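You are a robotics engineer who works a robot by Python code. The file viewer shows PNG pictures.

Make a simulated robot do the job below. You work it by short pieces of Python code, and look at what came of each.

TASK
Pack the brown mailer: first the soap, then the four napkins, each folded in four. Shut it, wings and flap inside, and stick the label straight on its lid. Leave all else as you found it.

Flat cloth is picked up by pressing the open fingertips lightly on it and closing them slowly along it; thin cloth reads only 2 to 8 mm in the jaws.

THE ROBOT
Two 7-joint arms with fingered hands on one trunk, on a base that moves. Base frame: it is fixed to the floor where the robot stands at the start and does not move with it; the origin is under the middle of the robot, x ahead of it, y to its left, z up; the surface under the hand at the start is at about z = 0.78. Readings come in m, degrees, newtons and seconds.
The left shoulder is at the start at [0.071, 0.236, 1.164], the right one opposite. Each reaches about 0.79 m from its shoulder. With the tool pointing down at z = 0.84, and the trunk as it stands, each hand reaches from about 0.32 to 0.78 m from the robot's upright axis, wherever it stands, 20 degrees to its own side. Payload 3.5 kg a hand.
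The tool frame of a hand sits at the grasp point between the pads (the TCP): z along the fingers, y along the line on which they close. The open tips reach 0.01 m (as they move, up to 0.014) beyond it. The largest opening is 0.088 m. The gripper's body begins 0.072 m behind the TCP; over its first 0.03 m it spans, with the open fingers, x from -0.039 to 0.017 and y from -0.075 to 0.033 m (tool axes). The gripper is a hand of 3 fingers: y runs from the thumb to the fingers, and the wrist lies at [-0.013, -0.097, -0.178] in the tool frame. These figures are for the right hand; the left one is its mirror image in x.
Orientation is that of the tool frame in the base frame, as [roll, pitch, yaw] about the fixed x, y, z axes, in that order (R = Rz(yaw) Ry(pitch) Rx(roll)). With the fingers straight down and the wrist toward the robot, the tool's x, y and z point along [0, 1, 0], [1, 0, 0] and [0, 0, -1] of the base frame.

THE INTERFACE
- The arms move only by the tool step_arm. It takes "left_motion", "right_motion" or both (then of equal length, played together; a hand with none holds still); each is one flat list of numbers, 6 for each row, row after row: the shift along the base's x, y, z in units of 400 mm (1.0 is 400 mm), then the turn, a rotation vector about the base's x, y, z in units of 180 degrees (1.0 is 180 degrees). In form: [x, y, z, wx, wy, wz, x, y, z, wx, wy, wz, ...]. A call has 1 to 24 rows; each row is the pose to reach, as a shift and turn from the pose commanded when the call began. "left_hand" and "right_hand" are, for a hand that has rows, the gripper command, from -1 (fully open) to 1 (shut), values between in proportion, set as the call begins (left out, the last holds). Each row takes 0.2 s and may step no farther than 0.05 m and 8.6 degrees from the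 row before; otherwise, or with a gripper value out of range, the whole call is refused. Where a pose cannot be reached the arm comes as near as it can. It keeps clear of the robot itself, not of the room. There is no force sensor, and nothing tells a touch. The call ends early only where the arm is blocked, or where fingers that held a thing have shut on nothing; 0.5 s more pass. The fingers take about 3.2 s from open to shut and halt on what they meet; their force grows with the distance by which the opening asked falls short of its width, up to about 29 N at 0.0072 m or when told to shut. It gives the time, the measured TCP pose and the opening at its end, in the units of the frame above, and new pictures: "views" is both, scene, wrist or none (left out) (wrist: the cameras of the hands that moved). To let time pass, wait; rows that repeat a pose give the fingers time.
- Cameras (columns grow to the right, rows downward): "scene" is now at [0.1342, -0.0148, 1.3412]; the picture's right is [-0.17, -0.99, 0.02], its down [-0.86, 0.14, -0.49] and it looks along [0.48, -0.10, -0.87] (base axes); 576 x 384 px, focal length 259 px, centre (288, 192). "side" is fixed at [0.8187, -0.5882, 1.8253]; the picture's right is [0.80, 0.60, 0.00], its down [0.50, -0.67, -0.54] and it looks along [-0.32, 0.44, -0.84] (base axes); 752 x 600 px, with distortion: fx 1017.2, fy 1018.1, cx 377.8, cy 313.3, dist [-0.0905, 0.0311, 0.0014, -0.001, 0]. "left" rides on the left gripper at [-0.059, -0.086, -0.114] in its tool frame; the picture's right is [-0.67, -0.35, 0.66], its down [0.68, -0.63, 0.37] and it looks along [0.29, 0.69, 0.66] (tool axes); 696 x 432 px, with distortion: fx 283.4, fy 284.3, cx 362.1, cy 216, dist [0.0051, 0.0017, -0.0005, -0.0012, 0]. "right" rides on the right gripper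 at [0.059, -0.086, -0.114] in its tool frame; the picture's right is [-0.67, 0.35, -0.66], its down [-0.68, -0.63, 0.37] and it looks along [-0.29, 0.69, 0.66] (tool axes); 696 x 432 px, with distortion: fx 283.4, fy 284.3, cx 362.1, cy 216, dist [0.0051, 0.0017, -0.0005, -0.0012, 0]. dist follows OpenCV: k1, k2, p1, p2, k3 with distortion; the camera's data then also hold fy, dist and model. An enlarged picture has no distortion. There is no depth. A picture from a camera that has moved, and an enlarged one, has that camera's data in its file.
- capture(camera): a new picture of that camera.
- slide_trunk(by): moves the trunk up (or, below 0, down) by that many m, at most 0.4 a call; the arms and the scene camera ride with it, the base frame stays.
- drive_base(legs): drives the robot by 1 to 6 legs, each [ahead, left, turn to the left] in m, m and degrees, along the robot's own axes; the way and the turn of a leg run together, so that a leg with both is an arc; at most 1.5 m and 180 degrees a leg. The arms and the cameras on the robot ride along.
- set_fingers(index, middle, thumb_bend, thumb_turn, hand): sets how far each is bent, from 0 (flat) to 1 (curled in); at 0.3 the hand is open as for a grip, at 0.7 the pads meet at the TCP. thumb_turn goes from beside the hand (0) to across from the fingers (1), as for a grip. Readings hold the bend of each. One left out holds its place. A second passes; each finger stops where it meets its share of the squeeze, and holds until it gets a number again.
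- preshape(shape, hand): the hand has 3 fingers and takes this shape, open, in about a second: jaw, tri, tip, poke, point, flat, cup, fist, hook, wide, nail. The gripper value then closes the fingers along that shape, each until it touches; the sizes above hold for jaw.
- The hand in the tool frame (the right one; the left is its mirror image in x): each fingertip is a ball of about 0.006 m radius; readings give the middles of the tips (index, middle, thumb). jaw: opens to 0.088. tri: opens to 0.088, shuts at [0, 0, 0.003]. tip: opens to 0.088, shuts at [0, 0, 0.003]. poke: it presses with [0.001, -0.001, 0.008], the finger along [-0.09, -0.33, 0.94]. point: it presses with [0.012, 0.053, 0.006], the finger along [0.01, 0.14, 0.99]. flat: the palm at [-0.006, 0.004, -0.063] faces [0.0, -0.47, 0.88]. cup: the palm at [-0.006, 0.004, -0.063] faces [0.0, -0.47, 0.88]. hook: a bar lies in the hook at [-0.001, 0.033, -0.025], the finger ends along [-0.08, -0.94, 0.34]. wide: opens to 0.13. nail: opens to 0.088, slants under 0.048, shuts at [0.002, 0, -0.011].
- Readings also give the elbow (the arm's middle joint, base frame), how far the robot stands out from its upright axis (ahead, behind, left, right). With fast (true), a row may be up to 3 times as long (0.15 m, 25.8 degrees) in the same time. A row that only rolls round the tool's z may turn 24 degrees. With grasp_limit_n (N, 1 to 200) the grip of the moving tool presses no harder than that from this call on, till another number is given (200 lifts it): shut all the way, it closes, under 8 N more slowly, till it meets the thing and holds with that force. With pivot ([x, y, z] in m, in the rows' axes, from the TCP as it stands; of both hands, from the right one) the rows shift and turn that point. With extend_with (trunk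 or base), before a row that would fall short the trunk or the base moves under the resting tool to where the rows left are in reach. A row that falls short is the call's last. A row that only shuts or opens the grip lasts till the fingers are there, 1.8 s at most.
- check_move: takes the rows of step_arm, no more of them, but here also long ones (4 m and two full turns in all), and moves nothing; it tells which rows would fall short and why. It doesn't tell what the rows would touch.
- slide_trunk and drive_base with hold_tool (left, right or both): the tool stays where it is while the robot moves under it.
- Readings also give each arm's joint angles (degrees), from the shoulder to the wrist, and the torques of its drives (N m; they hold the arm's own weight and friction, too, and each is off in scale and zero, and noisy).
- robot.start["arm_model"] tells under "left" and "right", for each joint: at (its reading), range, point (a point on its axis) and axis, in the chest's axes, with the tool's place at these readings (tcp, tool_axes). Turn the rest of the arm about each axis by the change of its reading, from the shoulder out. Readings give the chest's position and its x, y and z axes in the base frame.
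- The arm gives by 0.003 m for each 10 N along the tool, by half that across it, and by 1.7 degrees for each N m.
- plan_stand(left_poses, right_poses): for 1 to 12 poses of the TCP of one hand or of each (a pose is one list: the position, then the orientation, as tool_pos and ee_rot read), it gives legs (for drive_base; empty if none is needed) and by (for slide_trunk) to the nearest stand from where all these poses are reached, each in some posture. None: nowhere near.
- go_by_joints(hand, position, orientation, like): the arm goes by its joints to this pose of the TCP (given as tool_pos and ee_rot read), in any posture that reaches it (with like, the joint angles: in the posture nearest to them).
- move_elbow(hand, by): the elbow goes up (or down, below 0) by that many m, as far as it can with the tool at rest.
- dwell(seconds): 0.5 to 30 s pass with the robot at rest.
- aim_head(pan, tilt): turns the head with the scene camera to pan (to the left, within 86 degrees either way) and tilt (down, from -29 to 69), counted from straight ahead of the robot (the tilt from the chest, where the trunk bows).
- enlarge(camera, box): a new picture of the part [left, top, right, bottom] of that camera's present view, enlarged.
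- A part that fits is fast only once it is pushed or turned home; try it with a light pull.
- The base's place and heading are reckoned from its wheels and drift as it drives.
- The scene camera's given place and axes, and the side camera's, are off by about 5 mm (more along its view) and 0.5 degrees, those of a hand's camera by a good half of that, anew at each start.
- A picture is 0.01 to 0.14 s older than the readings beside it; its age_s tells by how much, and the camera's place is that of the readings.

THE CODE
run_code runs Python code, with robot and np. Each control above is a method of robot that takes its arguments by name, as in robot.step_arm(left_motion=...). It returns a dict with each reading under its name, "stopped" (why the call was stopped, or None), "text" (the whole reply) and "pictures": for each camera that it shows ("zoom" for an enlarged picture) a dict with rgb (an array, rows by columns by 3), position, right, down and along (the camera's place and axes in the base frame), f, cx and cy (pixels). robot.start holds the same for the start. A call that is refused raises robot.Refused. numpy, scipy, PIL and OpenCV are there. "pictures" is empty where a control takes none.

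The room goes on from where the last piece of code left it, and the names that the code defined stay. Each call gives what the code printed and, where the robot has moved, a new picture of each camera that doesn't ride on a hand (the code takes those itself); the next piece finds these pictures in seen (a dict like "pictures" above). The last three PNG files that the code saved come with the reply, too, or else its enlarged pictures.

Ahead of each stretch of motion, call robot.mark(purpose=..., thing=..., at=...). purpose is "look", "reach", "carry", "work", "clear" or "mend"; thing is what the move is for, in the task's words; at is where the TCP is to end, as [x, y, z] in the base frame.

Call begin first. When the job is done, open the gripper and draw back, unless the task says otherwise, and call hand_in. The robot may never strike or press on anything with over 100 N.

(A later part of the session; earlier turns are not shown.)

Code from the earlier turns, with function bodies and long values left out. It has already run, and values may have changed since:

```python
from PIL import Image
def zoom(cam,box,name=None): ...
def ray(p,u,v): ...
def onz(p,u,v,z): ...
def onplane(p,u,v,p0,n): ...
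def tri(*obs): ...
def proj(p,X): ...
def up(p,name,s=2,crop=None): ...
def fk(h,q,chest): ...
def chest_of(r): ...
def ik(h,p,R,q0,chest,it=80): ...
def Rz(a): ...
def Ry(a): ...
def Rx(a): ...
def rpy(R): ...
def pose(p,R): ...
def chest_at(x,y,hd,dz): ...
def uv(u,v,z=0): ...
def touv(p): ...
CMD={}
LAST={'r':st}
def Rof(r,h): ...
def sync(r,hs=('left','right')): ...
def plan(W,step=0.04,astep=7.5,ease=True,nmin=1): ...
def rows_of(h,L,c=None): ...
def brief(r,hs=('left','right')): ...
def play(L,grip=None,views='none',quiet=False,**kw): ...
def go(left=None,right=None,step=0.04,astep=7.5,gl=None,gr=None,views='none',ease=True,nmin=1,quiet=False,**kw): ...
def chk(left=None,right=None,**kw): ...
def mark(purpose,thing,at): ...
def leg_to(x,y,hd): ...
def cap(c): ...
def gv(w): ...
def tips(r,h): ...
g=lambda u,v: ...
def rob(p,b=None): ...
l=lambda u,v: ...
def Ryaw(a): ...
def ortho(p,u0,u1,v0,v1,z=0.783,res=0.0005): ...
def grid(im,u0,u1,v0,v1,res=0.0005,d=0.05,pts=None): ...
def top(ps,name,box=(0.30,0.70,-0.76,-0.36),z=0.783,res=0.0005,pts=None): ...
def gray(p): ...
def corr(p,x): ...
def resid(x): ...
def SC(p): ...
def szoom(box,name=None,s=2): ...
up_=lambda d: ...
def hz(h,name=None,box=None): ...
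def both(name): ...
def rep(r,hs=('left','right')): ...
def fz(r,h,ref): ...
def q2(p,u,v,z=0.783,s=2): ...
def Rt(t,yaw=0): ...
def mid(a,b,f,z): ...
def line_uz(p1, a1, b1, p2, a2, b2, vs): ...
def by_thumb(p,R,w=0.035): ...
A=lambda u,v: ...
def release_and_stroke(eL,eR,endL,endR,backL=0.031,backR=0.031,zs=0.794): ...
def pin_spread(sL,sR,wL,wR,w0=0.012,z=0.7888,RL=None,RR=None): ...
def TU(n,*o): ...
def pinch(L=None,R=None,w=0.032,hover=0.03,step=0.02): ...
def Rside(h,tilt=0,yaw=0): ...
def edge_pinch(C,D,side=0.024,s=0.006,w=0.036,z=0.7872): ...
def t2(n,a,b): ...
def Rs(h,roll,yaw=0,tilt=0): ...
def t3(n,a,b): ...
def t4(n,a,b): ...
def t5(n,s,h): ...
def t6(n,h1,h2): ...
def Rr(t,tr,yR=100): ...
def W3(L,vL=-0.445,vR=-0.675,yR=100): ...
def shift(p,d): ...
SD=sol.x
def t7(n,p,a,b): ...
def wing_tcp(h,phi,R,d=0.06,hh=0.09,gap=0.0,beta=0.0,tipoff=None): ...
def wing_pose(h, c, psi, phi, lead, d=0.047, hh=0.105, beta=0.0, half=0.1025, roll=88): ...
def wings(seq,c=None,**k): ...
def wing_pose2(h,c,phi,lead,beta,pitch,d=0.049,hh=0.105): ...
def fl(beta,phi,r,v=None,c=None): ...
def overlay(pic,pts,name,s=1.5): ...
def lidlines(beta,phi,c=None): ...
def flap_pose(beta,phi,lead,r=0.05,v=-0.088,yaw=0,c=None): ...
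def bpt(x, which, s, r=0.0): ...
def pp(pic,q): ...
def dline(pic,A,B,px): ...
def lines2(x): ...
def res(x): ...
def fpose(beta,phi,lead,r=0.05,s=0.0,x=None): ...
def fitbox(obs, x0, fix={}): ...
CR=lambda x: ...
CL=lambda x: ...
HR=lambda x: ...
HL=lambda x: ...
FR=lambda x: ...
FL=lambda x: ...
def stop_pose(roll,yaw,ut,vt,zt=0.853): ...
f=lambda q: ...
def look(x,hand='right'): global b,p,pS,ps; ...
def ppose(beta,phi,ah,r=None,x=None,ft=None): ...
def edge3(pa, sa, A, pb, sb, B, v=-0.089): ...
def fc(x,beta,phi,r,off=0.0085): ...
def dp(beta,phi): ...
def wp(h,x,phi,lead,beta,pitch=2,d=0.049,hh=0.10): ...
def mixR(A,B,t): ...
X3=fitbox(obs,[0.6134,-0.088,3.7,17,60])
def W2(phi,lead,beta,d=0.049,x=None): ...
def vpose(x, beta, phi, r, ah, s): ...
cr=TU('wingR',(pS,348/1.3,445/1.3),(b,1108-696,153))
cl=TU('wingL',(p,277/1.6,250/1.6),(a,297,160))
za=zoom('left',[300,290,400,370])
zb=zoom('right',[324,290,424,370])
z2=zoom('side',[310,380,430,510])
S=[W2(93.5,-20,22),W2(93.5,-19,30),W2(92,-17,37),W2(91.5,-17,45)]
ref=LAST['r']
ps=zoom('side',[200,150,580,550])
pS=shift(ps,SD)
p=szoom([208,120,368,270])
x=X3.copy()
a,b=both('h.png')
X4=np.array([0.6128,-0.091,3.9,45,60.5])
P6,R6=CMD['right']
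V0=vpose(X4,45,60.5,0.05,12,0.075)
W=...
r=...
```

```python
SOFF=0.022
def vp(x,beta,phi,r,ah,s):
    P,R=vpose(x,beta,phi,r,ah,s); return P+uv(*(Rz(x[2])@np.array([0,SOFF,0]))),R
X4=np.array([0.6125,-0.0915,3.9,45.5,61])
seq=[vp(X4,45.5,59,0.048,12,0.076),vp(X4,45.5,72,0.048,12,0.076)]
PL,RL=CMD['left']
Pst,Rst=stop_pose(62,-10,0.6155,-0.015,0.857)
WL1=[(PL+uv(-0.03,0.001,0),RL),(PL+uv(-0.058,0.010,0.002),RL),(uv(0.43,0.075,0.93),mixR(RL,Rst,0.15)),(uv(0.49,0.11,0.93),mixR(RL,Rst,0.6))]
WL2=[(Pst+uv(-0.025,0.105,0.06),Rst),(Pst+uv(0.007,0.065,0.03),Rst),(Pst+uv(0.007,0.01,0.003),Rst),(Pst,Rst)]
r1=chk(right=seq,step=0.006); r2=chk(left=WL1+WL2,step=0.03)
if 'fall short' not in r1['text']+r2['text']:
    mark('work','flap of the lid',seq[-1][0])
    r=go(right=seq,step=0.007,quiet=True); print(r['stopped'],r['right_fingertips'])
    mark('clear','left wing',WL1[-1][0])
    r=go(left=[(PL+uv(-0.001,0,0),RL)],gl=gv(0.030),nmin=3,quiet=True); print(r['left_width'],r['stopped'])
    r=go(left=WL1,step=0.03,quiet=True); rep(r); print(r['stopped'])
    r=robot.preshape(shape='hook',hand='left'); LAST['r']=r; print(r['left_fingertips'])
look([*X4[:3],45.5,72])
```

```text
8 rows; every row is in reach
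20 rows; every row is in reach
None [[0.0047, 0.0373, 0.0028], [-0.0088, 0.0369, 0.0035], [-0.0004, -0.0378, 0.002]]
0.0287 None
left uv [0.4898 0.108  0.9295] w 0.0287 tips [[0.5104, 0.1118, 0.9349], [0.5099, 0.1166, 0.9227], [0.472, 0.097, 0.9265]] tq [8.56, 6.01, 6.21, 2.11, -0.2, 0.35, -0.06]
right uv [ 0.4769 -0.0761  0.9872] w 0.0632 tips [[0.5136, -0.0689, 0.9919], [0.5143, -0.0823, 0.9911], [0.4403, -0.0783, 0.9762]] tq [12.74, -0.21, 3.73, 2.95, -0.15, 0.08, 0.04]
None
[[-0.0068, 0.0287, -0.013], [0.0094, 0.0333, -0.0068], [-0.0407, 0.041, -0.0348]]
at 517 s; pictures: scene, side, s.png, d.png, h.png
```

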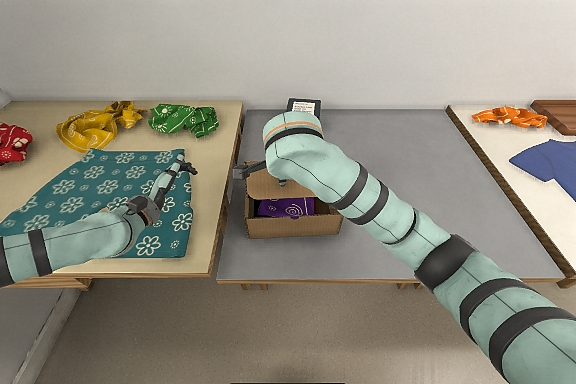

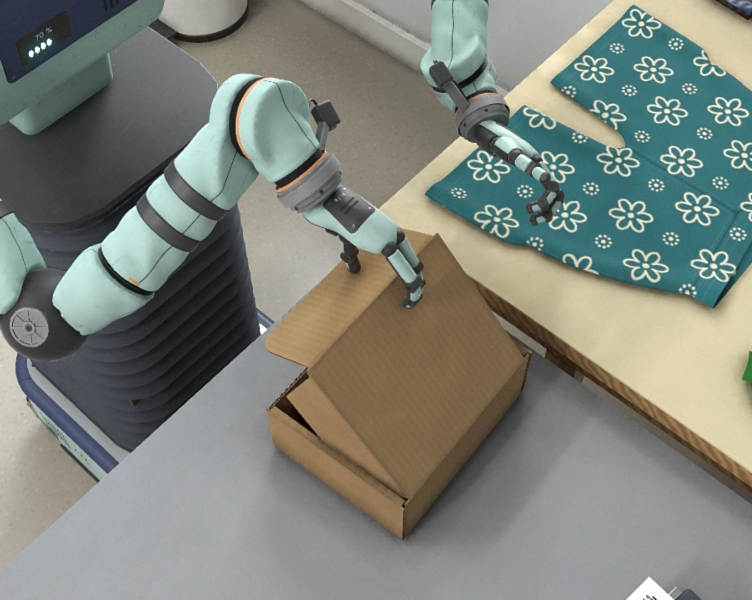

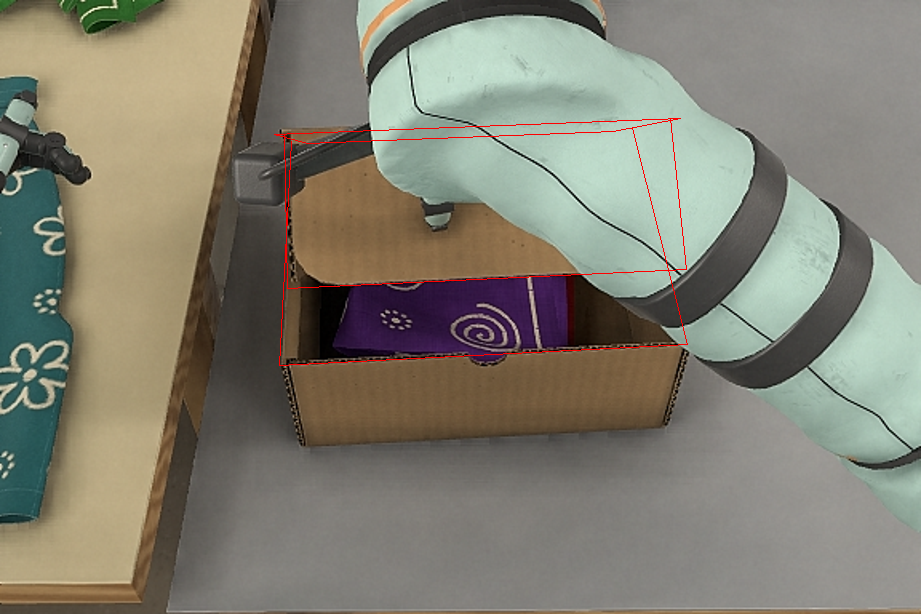

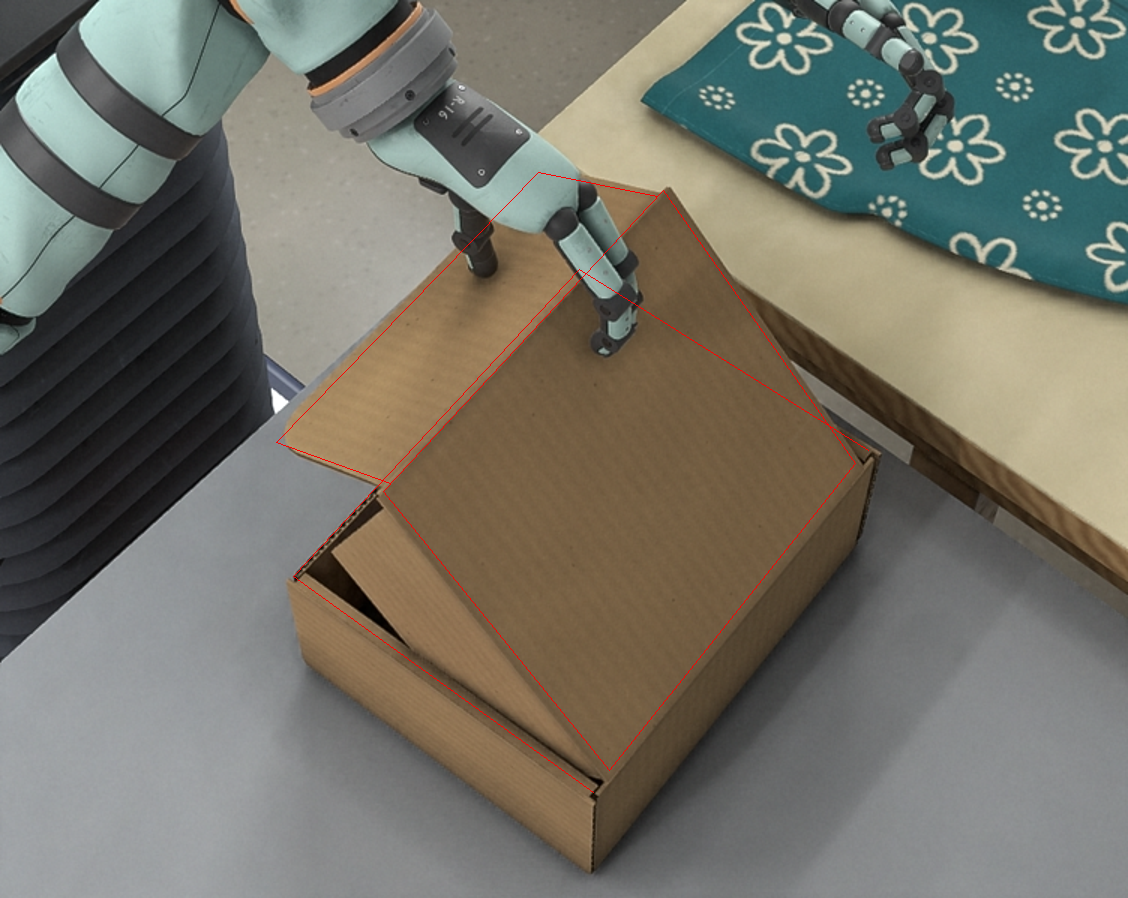

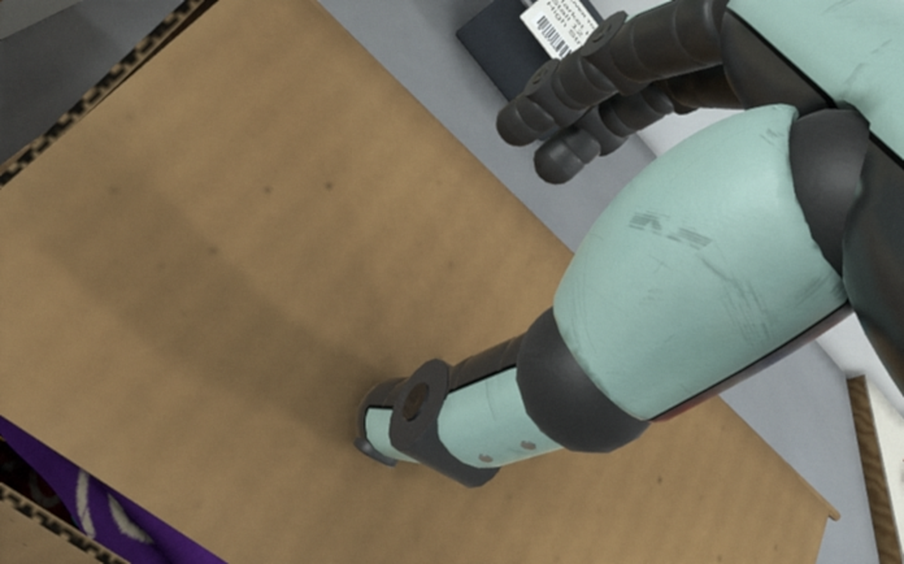

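```python
r2=chk(left=WL2,step=0.03)
seq=[vp(X4,45.5,82,0.047,12,0.076),vp(X4,45.5,92,0.046,12,0.076),vp(X4,46,101,0.046,12,0.076)]
r1=chk(right=seq,step=0.005)
if 'fall short' not in r1['text']+r2['text']:
    mark('reach','back wall of the mailer',Pst)
    r=go(left=WL2,step=0.03,quiet=True,grasp_limit_n=20); rep(r,['left']); print(r['stopped'])
    mark('work','flap of the lid',seq[-1][0]); ref=r
    r=go(right=seq,step=0.005,quiet=True,grasp_limit_n=12); rep(r); print(r['stopped'],r['right_fingertips'])
look([*X4[:3],46,101])
```

```text
11 rows; every row is in reach
7 rows; every row is in reach
left uv [ 0.5865 -0.0209  0.8433] w 0.04 tips [[0.6155, -0.017, 0.8559], [0.6186, -0.0156, 0.8391], [0.6291, -0.0168, 0.8954]] tq [14.71, 4.15, 4.23, 3.57, 0.51, 0.21, 0.0]
None
left uv [ 0.5868 -0.0205  0.8441] w 0.04 tips [[0.6158, -0.0167, 0.8567], [0.619, -0.0152, 0.8399], [0.6295, -0.0165, 0.8962]] tq [14.29, 3.78, 3.84, 3.88, 0.39, 0.2, -0.06]
right uv [ 0.4902 -0.076   0.9676] w 0.0618 tips [[0.5269, -0.0687, 0.9722], [0.5276, -0.0822, 0.9714], [0.4534, -0.0789, 0.9586]] tq [12.17, 1.16, 3.82, 3.12, -0.44, 0.13, 0.02]
None [[0.0047, 0.0373, 0.0028], [-0.0088, 0.0369, 0.0035], [-0.0004, -0.0379, 0.0015]]
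at 523 s; pictures: scene, side, s.png, d.png, h.png
```

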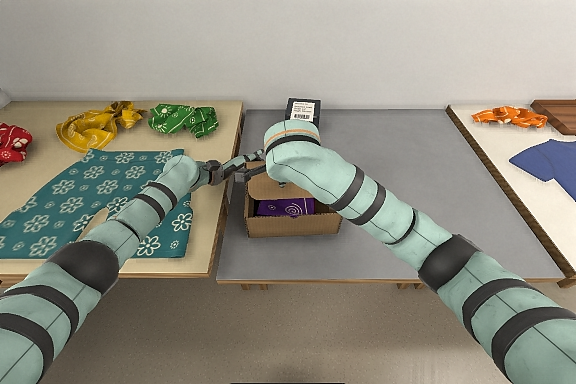

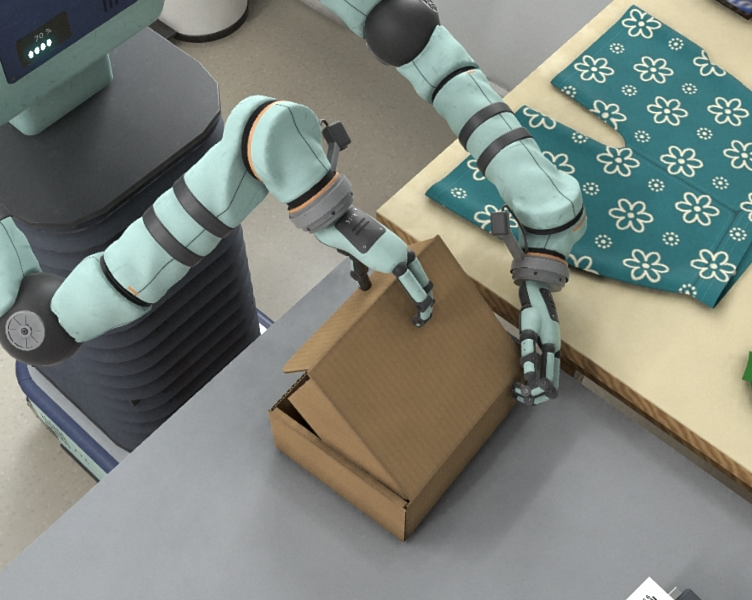

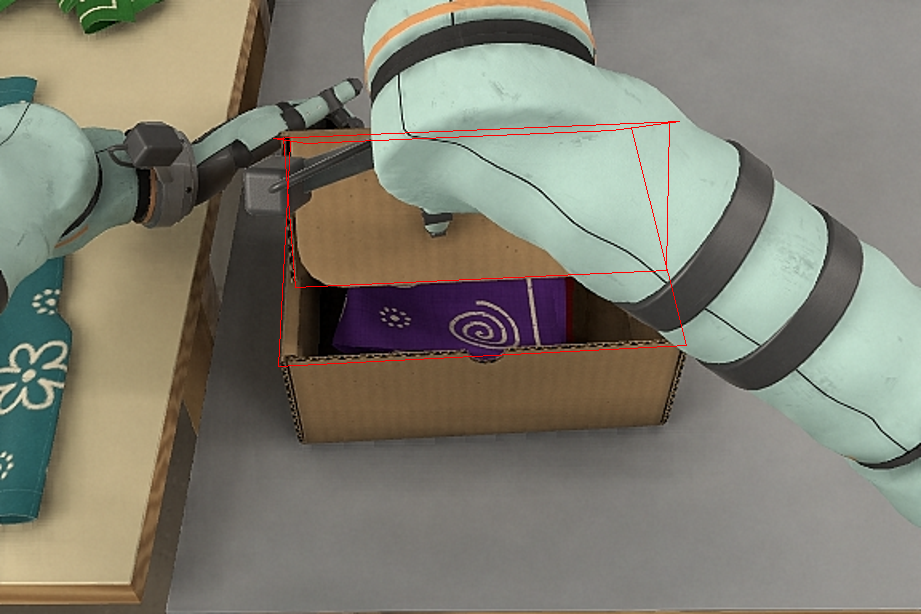

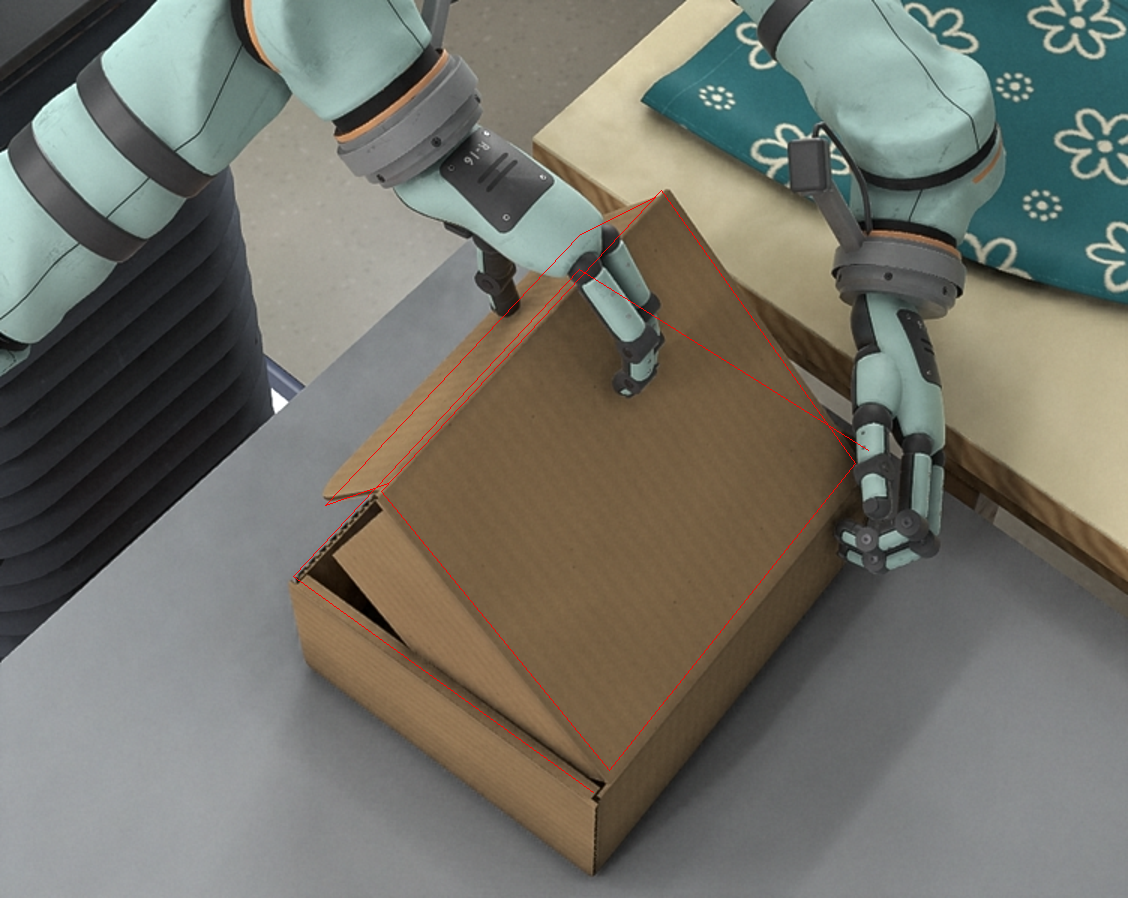

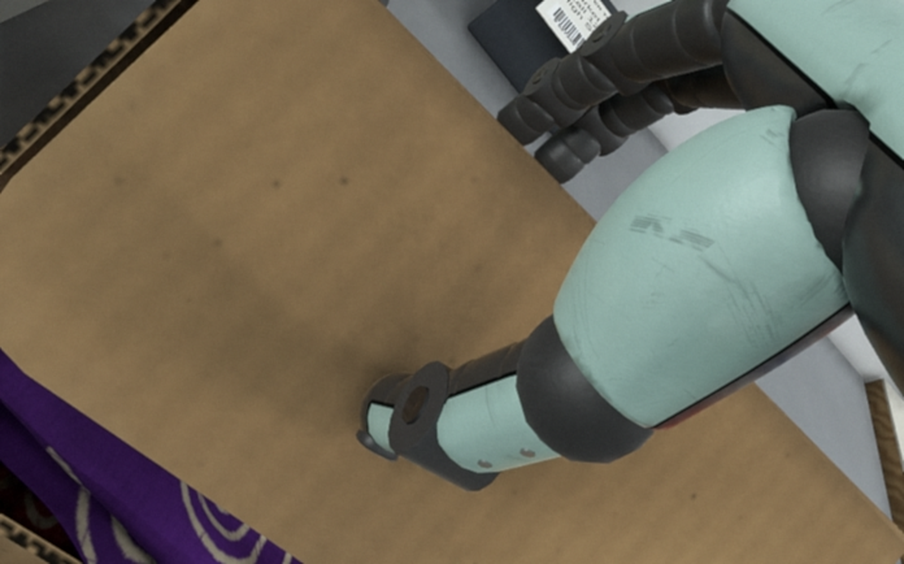

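```python
X5=np.array([0.615,-0.0915,3.9,45.5,98])
def fgap(x,beta,phi,r,ah,s=0.076):
    P,R=vp(x,beta,phi,r,ah,s); F=touv(P+R@np.array([0,0.037,0.003]))
    q=Rz(-x[2])@(F-[x[0],x[1],0.868]); b_=np.radians(beta)
    return q[0]*np.cos(b_)+q[2]*np.sin(b_)
from scipy.optimize import brentq
def vgrip(x,beta,phi,r=0.046):
    ah=brentq(lambda a_:fgap(x,beta,phi,r,a_)-0.0072,-20,beta-10); return vp(x,beta,phi,r,ah,0.076),ah
(g1,ah1)=vgrip(X5,60,108); print(ah1,touv(g1[0]))
seq=[vp(X5,49,104,0.047,12,0.076),vp(X5,54,107,0.047,12.5,0.076),g1]
print([round(fgap(X5,*q),4) for q in ((49,104,0.047,12),(54,107,0.047,12.5))])
r1=chk(right=seq,step=0.005)
if 'fall short' not in r1['text']:
    mark('work','lid and its flap',seq[-1][0]); ref=LAST['r']
    r=go(right=seq,step=0.006,quiet=True); rep(r); print(r['stopped'],r['right_fingertips'])
look([*X5[:3],60,108],None); b=hz('right','h.png',[170,200,430,432])
```

```text
15.624836712777377 [ 0.481  -0.0786  0.9249]
[np.float64(0.0123), np.float64(0.0087)]
10 rows; every row is in reach
left uv [ 0.5869 -0.0204  0.8441] w 0.04 tips [[0.6159, -0.0166, 0.8567], [0.6191, -0.0151, 0.8399], [0.6296, -0.0164, 0.8962]] tq [14.13, 3.34, 3.49, 4.49, 0.39, -0.01, -0.07]
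right uv [ 0.4803 -0.0764  0.9264] w 0.0635 tips [[0.5166, -0.0691, 0.9333], [0.5174, -0.0826, 0.9326], [0.4437, -0.0794, 0.9131]] tq [11.3, 1.44, 4.12, 2.64, -0.59, 0.0, 0.04]
None [[0.0047, 0.0373, 0.0028], [-0.0088, 0.0369, 0.0035], [-0.0003, -0.0389, 0.0033]]
at 525 s; pictures: scene, side, s.png, d.png, h.png
```

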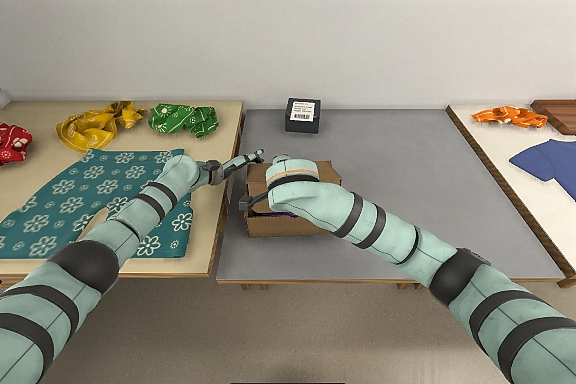

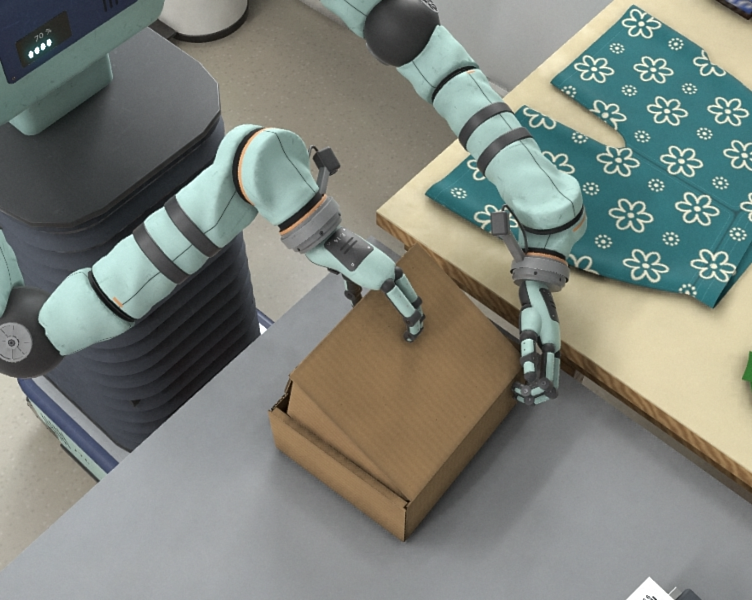

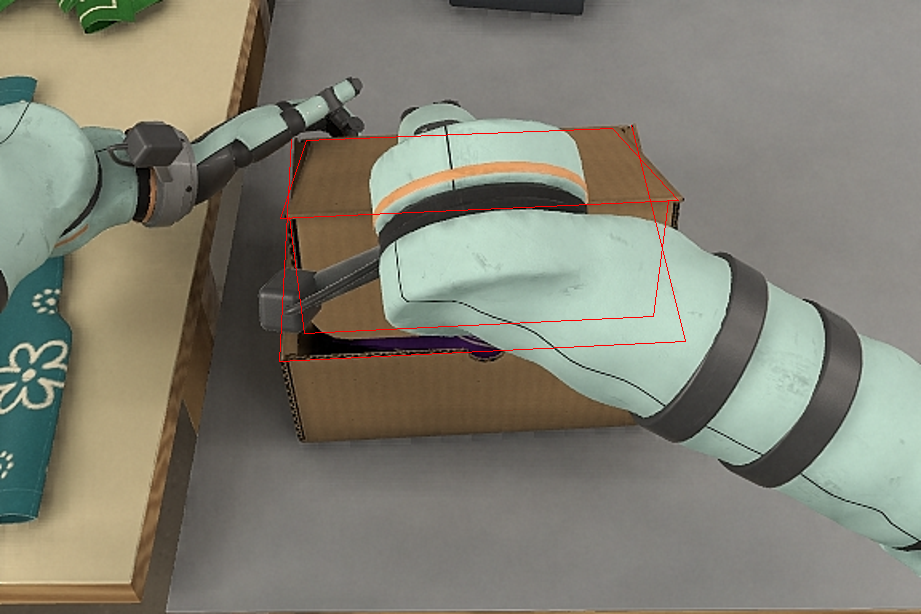

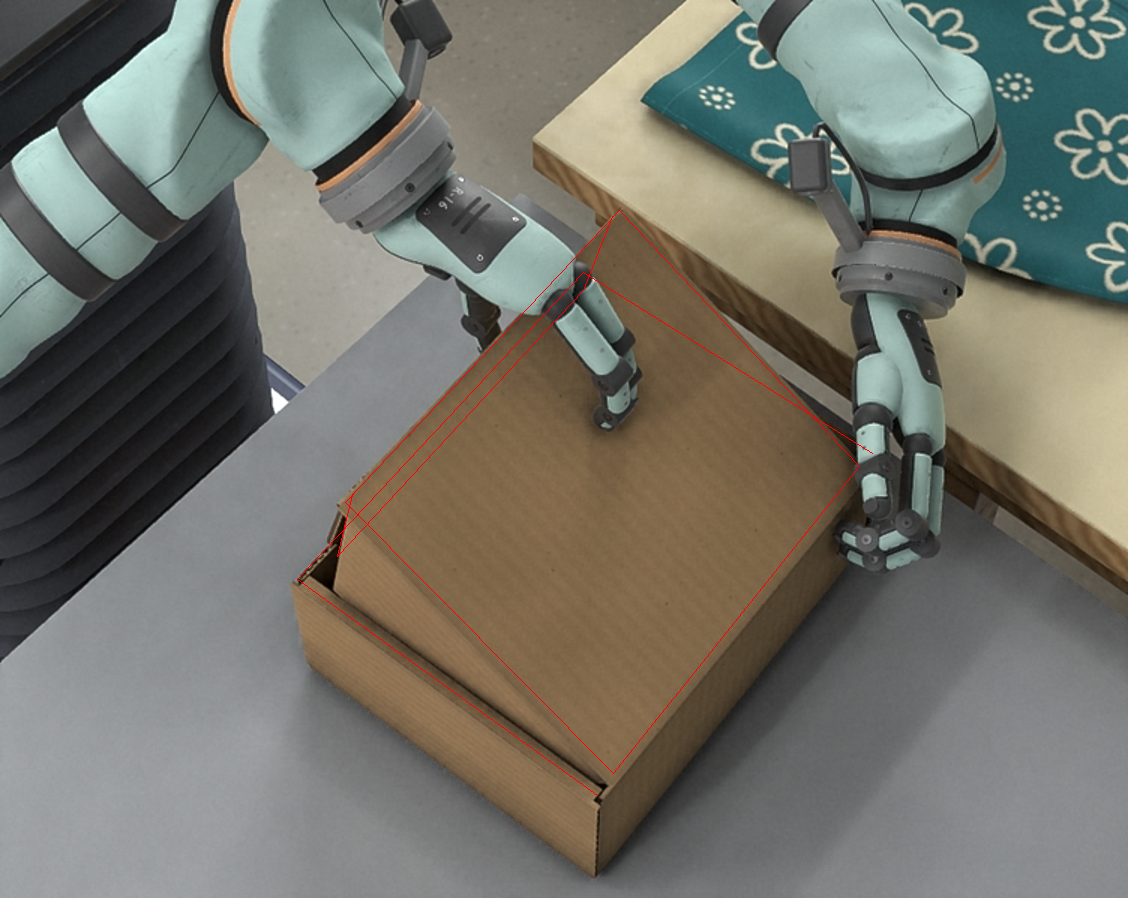

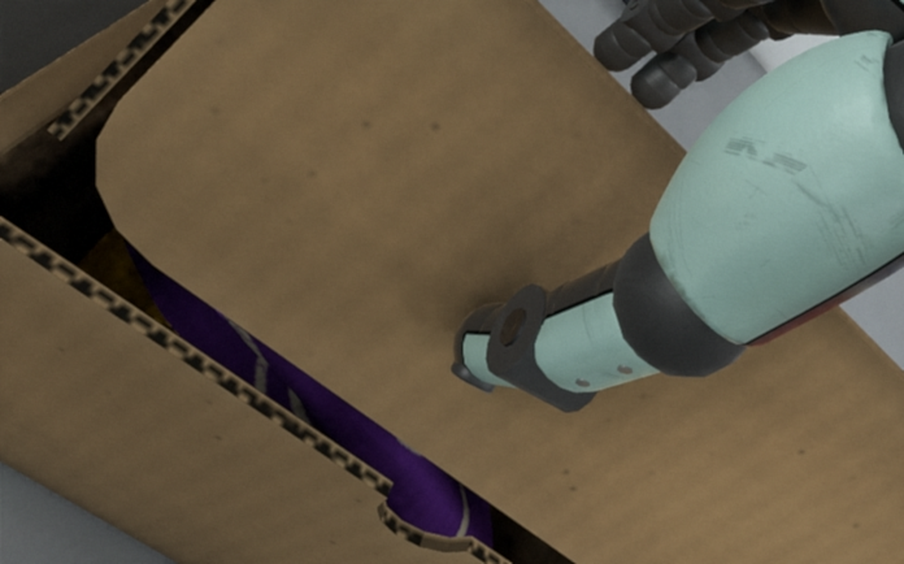

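```python
def loc(q,x): 
    e=Rz(-x[2])@(np.array(q)-[x[0],x[1],0]); return e.round(4)
for z in (0.878,0.880,0.882):
    print(z,'tip',loc(q2(b,200,303,z,1.3),X5),loc(q2(b,550,547,z,1.3),X5),'scene',loc(q2(p,400,337,z,1.6),X5))
print('rim mid',loc(q2(b,100,295,0.869,1.3),X5),loc(q2(b,350,462,0.869,1.3),X5),'scene',loc(q2(p,400,353,0.869,1.6),X5))
print('crease',loc(edge3(p,1.6,[(284,216),(680,198)],pS,1.5,[(338,505),(622,208)]),X5))
print('thumb',loc(touv(tips(LAST['r'],'right')[2]),X5))
z2=zoom('side',[255,350,335,440]); up(z2,'d.png',1.2)
```

```text
0.878 tip [-0.1762  0.0633  0.878 ] [-0.1763 -0.0296  0.878 ] scene [-0.1738  0.0453  0.878 ]
0.88 tip [-0.1772  0.0636  0.88  ] [-0.1774 -0.028   0.88  ] scene [-0.1752  0.0453  0.88  ]
0.882 tip [-0.1782  0.0639  0.882 ] [-0.1784 -0.0263  0.882 ] scene [-0.1767  0.0452  0.882 ]
rim mid [-0.1801  0.0767  0.869 ] [-0.1802  0.0188  0.869 ] scene [-0.1782  0.0457  0.869 ]
crease [-0.1523  0.0129  0.9575]
thumb [-0.1701  0.0238  0.9131]
at 525 s; pictures: d.png
```

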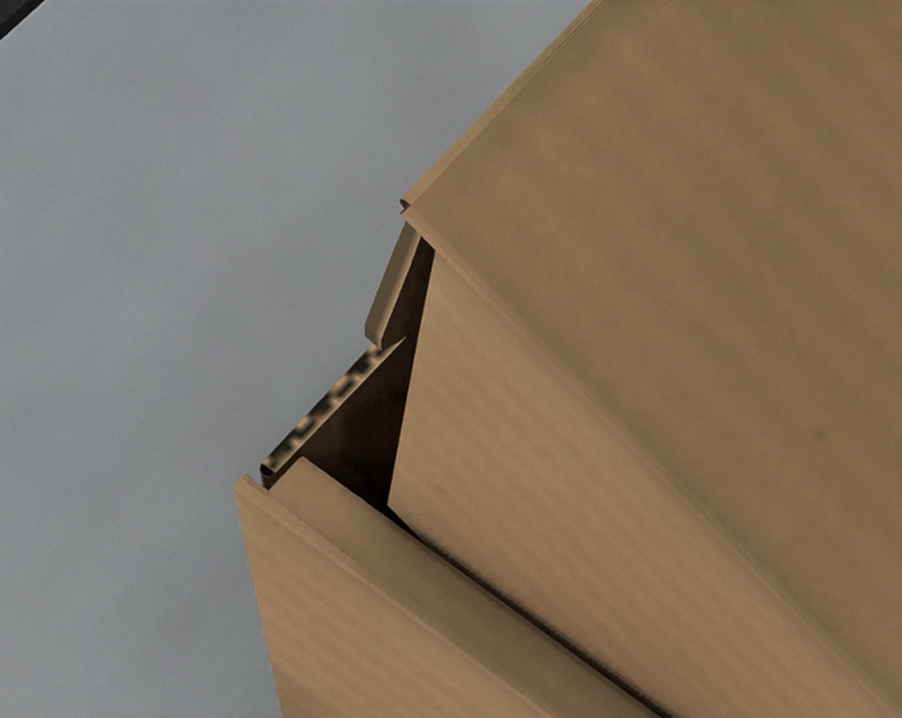

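```python
G=[vgrip(X5,*q) for q in ((61,111),(63.5,111.5),(66,111),(68.5,109),(70.5,107))]
print([round(g[1],1) for g in G]); seq=[g[0] for g in G]
print(touv(seq[-1][0]+seq[-1][1]@np.array([0,-0.039,0.003])))
r1=chk(right=seq,step=0.004)
if 'fall short' not in r1['text']:
    mark('work','lid and its flap',seq[-1][0]); ref=LAST['r']
    r=go(right=seq,step=0.004,quiet=True); rep(r); print(r['stopped'],r['right_fingertips'],fz(r,'right',ref))
look([*X5[:3],70.5,104],None); b=hz('right','h.png',[170,200,430,432])
```

```text
[16.2, 18.6, 21.2, 24.0, 26.2]
[ 0.4385 -0.0815  0.88  ]
9 rows; every row is in reach
left uv [ 0.5868 -0.0205  0.8443] w 0.04 tips [[0.6144, -0.0163, 0.8562], [0.619, -0.0152, 0.8401], [0.6295, -0.0165, 0.8964]] tq [13.89, 3.48, 3.45, 3.69, 0.39, 0.03, -0.1]
right uv [ 0.4709 -0.0772  0.9016] w 0.0641 tips [[0.5056, -0.0693, 0.9157], [0.5065, -0.083, 0.9152], [0.4385, -0.0793, 0.8824]] tq [10.83, 0.89, 4.27, 2.95, -0.42, -0.06, 0.01]
None [[0.0053, 0.0378, 0.0024], [-0.0084, 0.0375, 0.0028], [0.0002, -0.0376, 0.0033]] [ 1.6  0.2 -0.3]
at 527 s; pictures: scene, side, s.png, d.png, h.png
```

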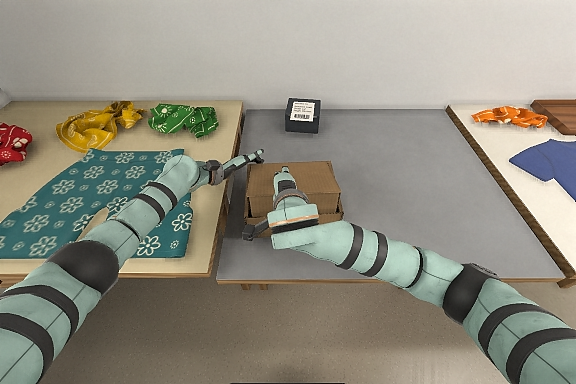

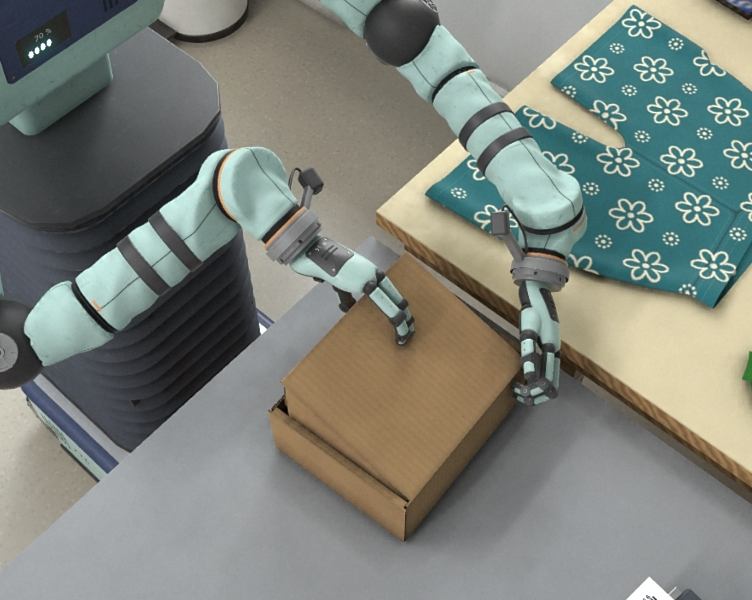

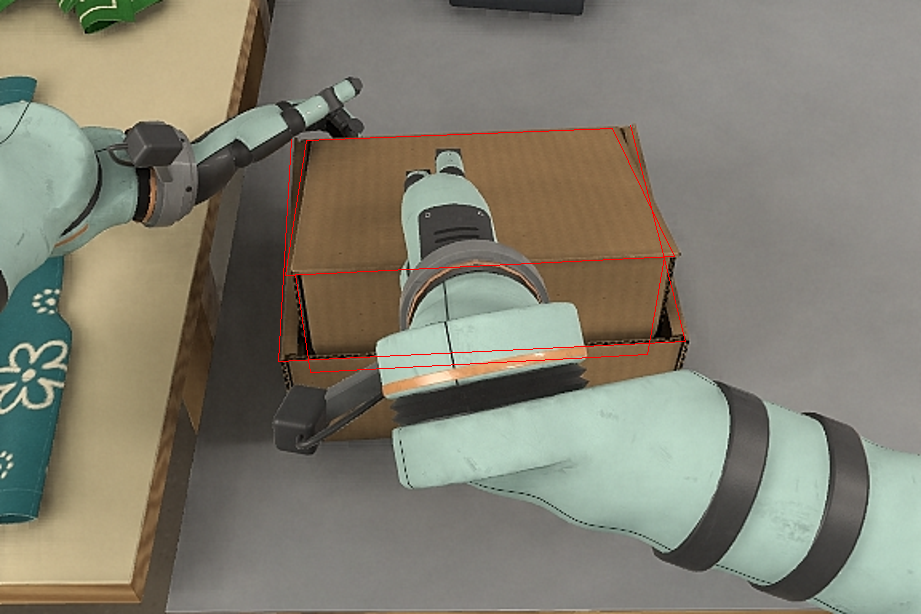

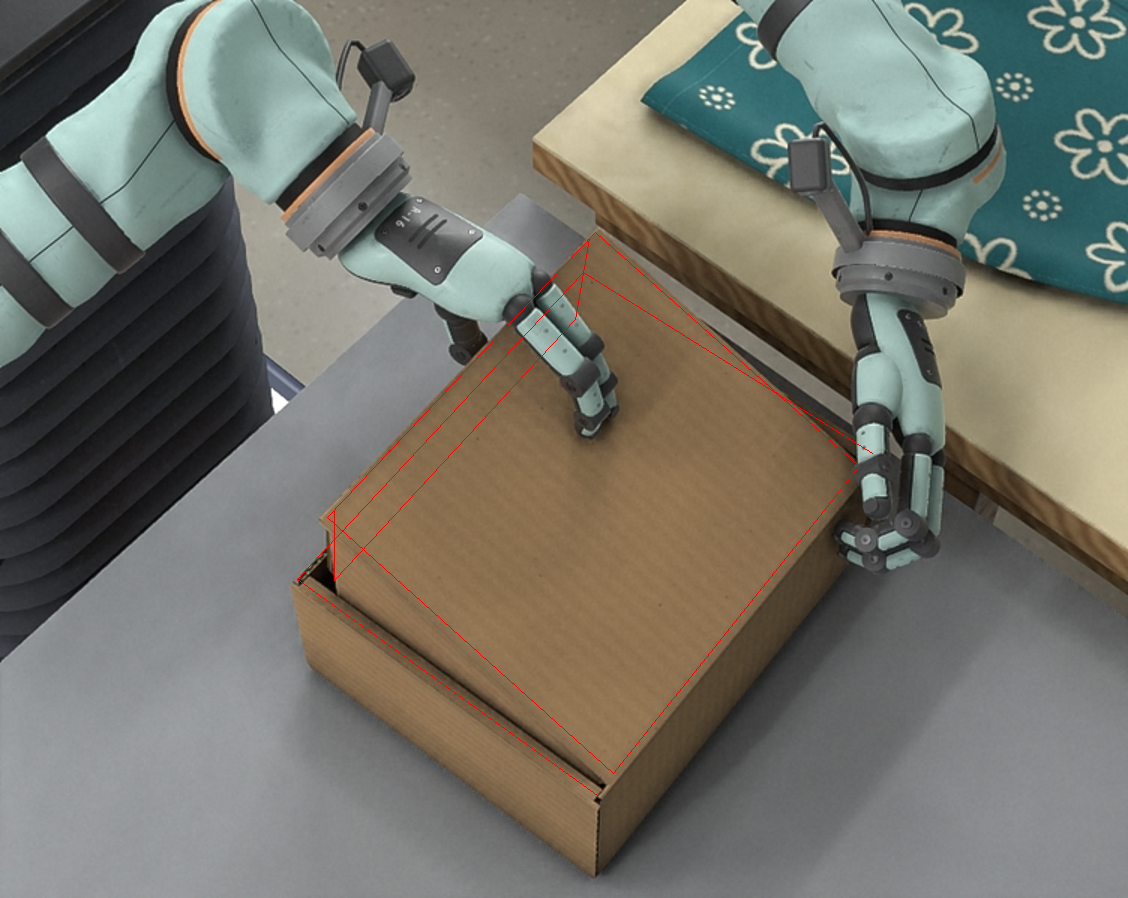

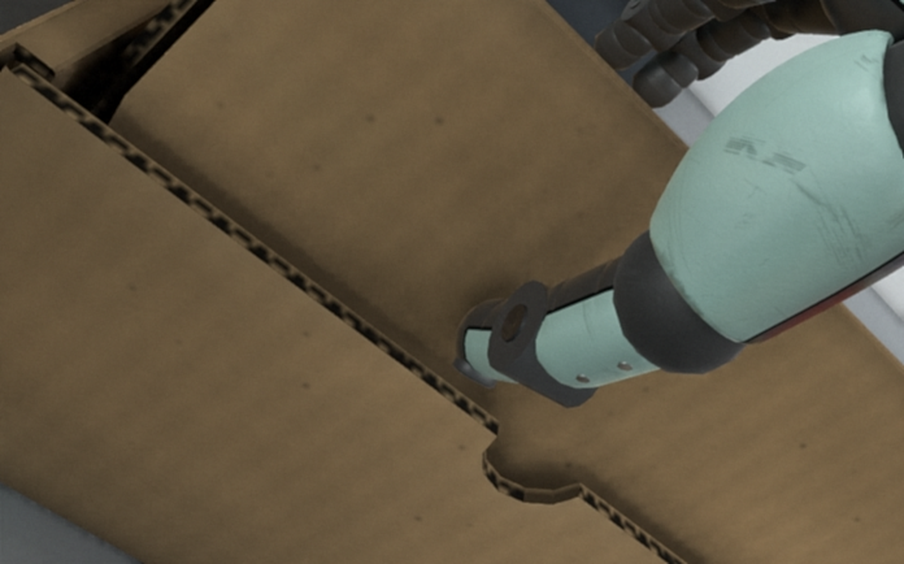

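```python
r=robot.set_fingers(thumb_bend=0.08,hand='right'); LAST['r']=r; print(r['right_bend'],r['right_fingertips'])
FT=np.array(r['right_fingertips'][:2]).mean(0); TH=np.array(r['right_fingertips'][2])
Pc,Rc=CMD['right']; F0=Pc+Rc@FT; q0=loc(touv(F0),X5); print(q0)
rl=-q0[0]*np.sin(np.radians(70.5))+(q0[2]-0.868)*np.cos(np.radians(70.5)); off0=q0[0]*np.cos(np.radians(70.5))+(q0[2]-0.868)*np.sin(np.radians(70.5)); print(rl,off0)
def lidpress(beta,ah,x=None):
    x=X5 if x is None else x
    b_=np.radians(beta); rr=rl-0.006*np.radians((beta-70.5)+(26.2-ah))
    q=Rz(x[2])@np.array([-rr*np.sin(b_)+off0*np.cos(b_),q0[1],rr*np.cos(b_)+off0*np.sin(b_)])+[x[0],x[1],0.868]
    R=Rt(-ah,x[2]); return uv(*q)-R@FT,R
seq=[lidpress(76,23),lidpress(82,20),lidpress(87,18.5),lidpress(90.5,18)]
for P,R in seq: print(touv(P+R@FT).round(4),touv(P+R@TH).round(4))
r1=chk(right=seq,step=0.005)
if 'fall short' not in r1['text'] and TH[1]<-0.05:
    mark('work','lid',seq[-1][0]); ref=r
    r=go(right=seq,step=0.005,quiet=True); rep(r); print(r['stopped'],r['right_fingertips'],fz(r,'right',ref))
look([*X5[:3],90,90],None); b=hz('right','h.png',[170,150,470,432])
```

```text
[0.41, 0.41, 0.16, 0.99] [[0.0053, 0.0378, 0.0024], [-0.0099, 0.0389, 0.0031], [-0.0028, -0.0595, -0.0032]]
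[-0.1061  0.0197  0.9144]
0.1155029004733271 0.008321657421973987
[ 0.5047 -0.0793  0.9038] [ 0.4126 -0.0861  0.871 ]
[ 0.5025 -0.0794  0.8921] [ 0.4088 -0.0863  0.8642]
[ 0.5015 -0.0795  0.8822] [ 0.4071 -0.0864  0.8568]
[ 0.5013 -0.0795  0.8753] [ 0.4067 -0.0865  0.8508]
9 rows; every row is in reach
left uv [ 0.5868 -0.0205  0.8442] w 0.04 tips [[0.6163, -0.0158, 0.8561], [0.619, -0.0152, 0.84], [0.6295, -0.0165, 0.8963]] tq [14.38, 3.33, 3.68, 3.78, 0.4, 0.15, -0.11]
right uv [ 0.4638 -0.0776  0.868 ] w 0.0847 tips [[0.5001, -0.0698, 0.8772], [0.5025, -0.0846, 0.8768], [0.4041, -0.0844, 0.8523]] tq [10.28, -0.48, 3.65, 2.83, 0.25, 0.11, 0.03]
None [[0.0053, 0.0378, 0.0024], [-0.0097, 0.039, 0.0032], [-0.0027, -0.062, -0.0033]] [-1.7 -1.8  3.1]
at 530 s; pictures: scene, side, s.png, d.png, h.png
```

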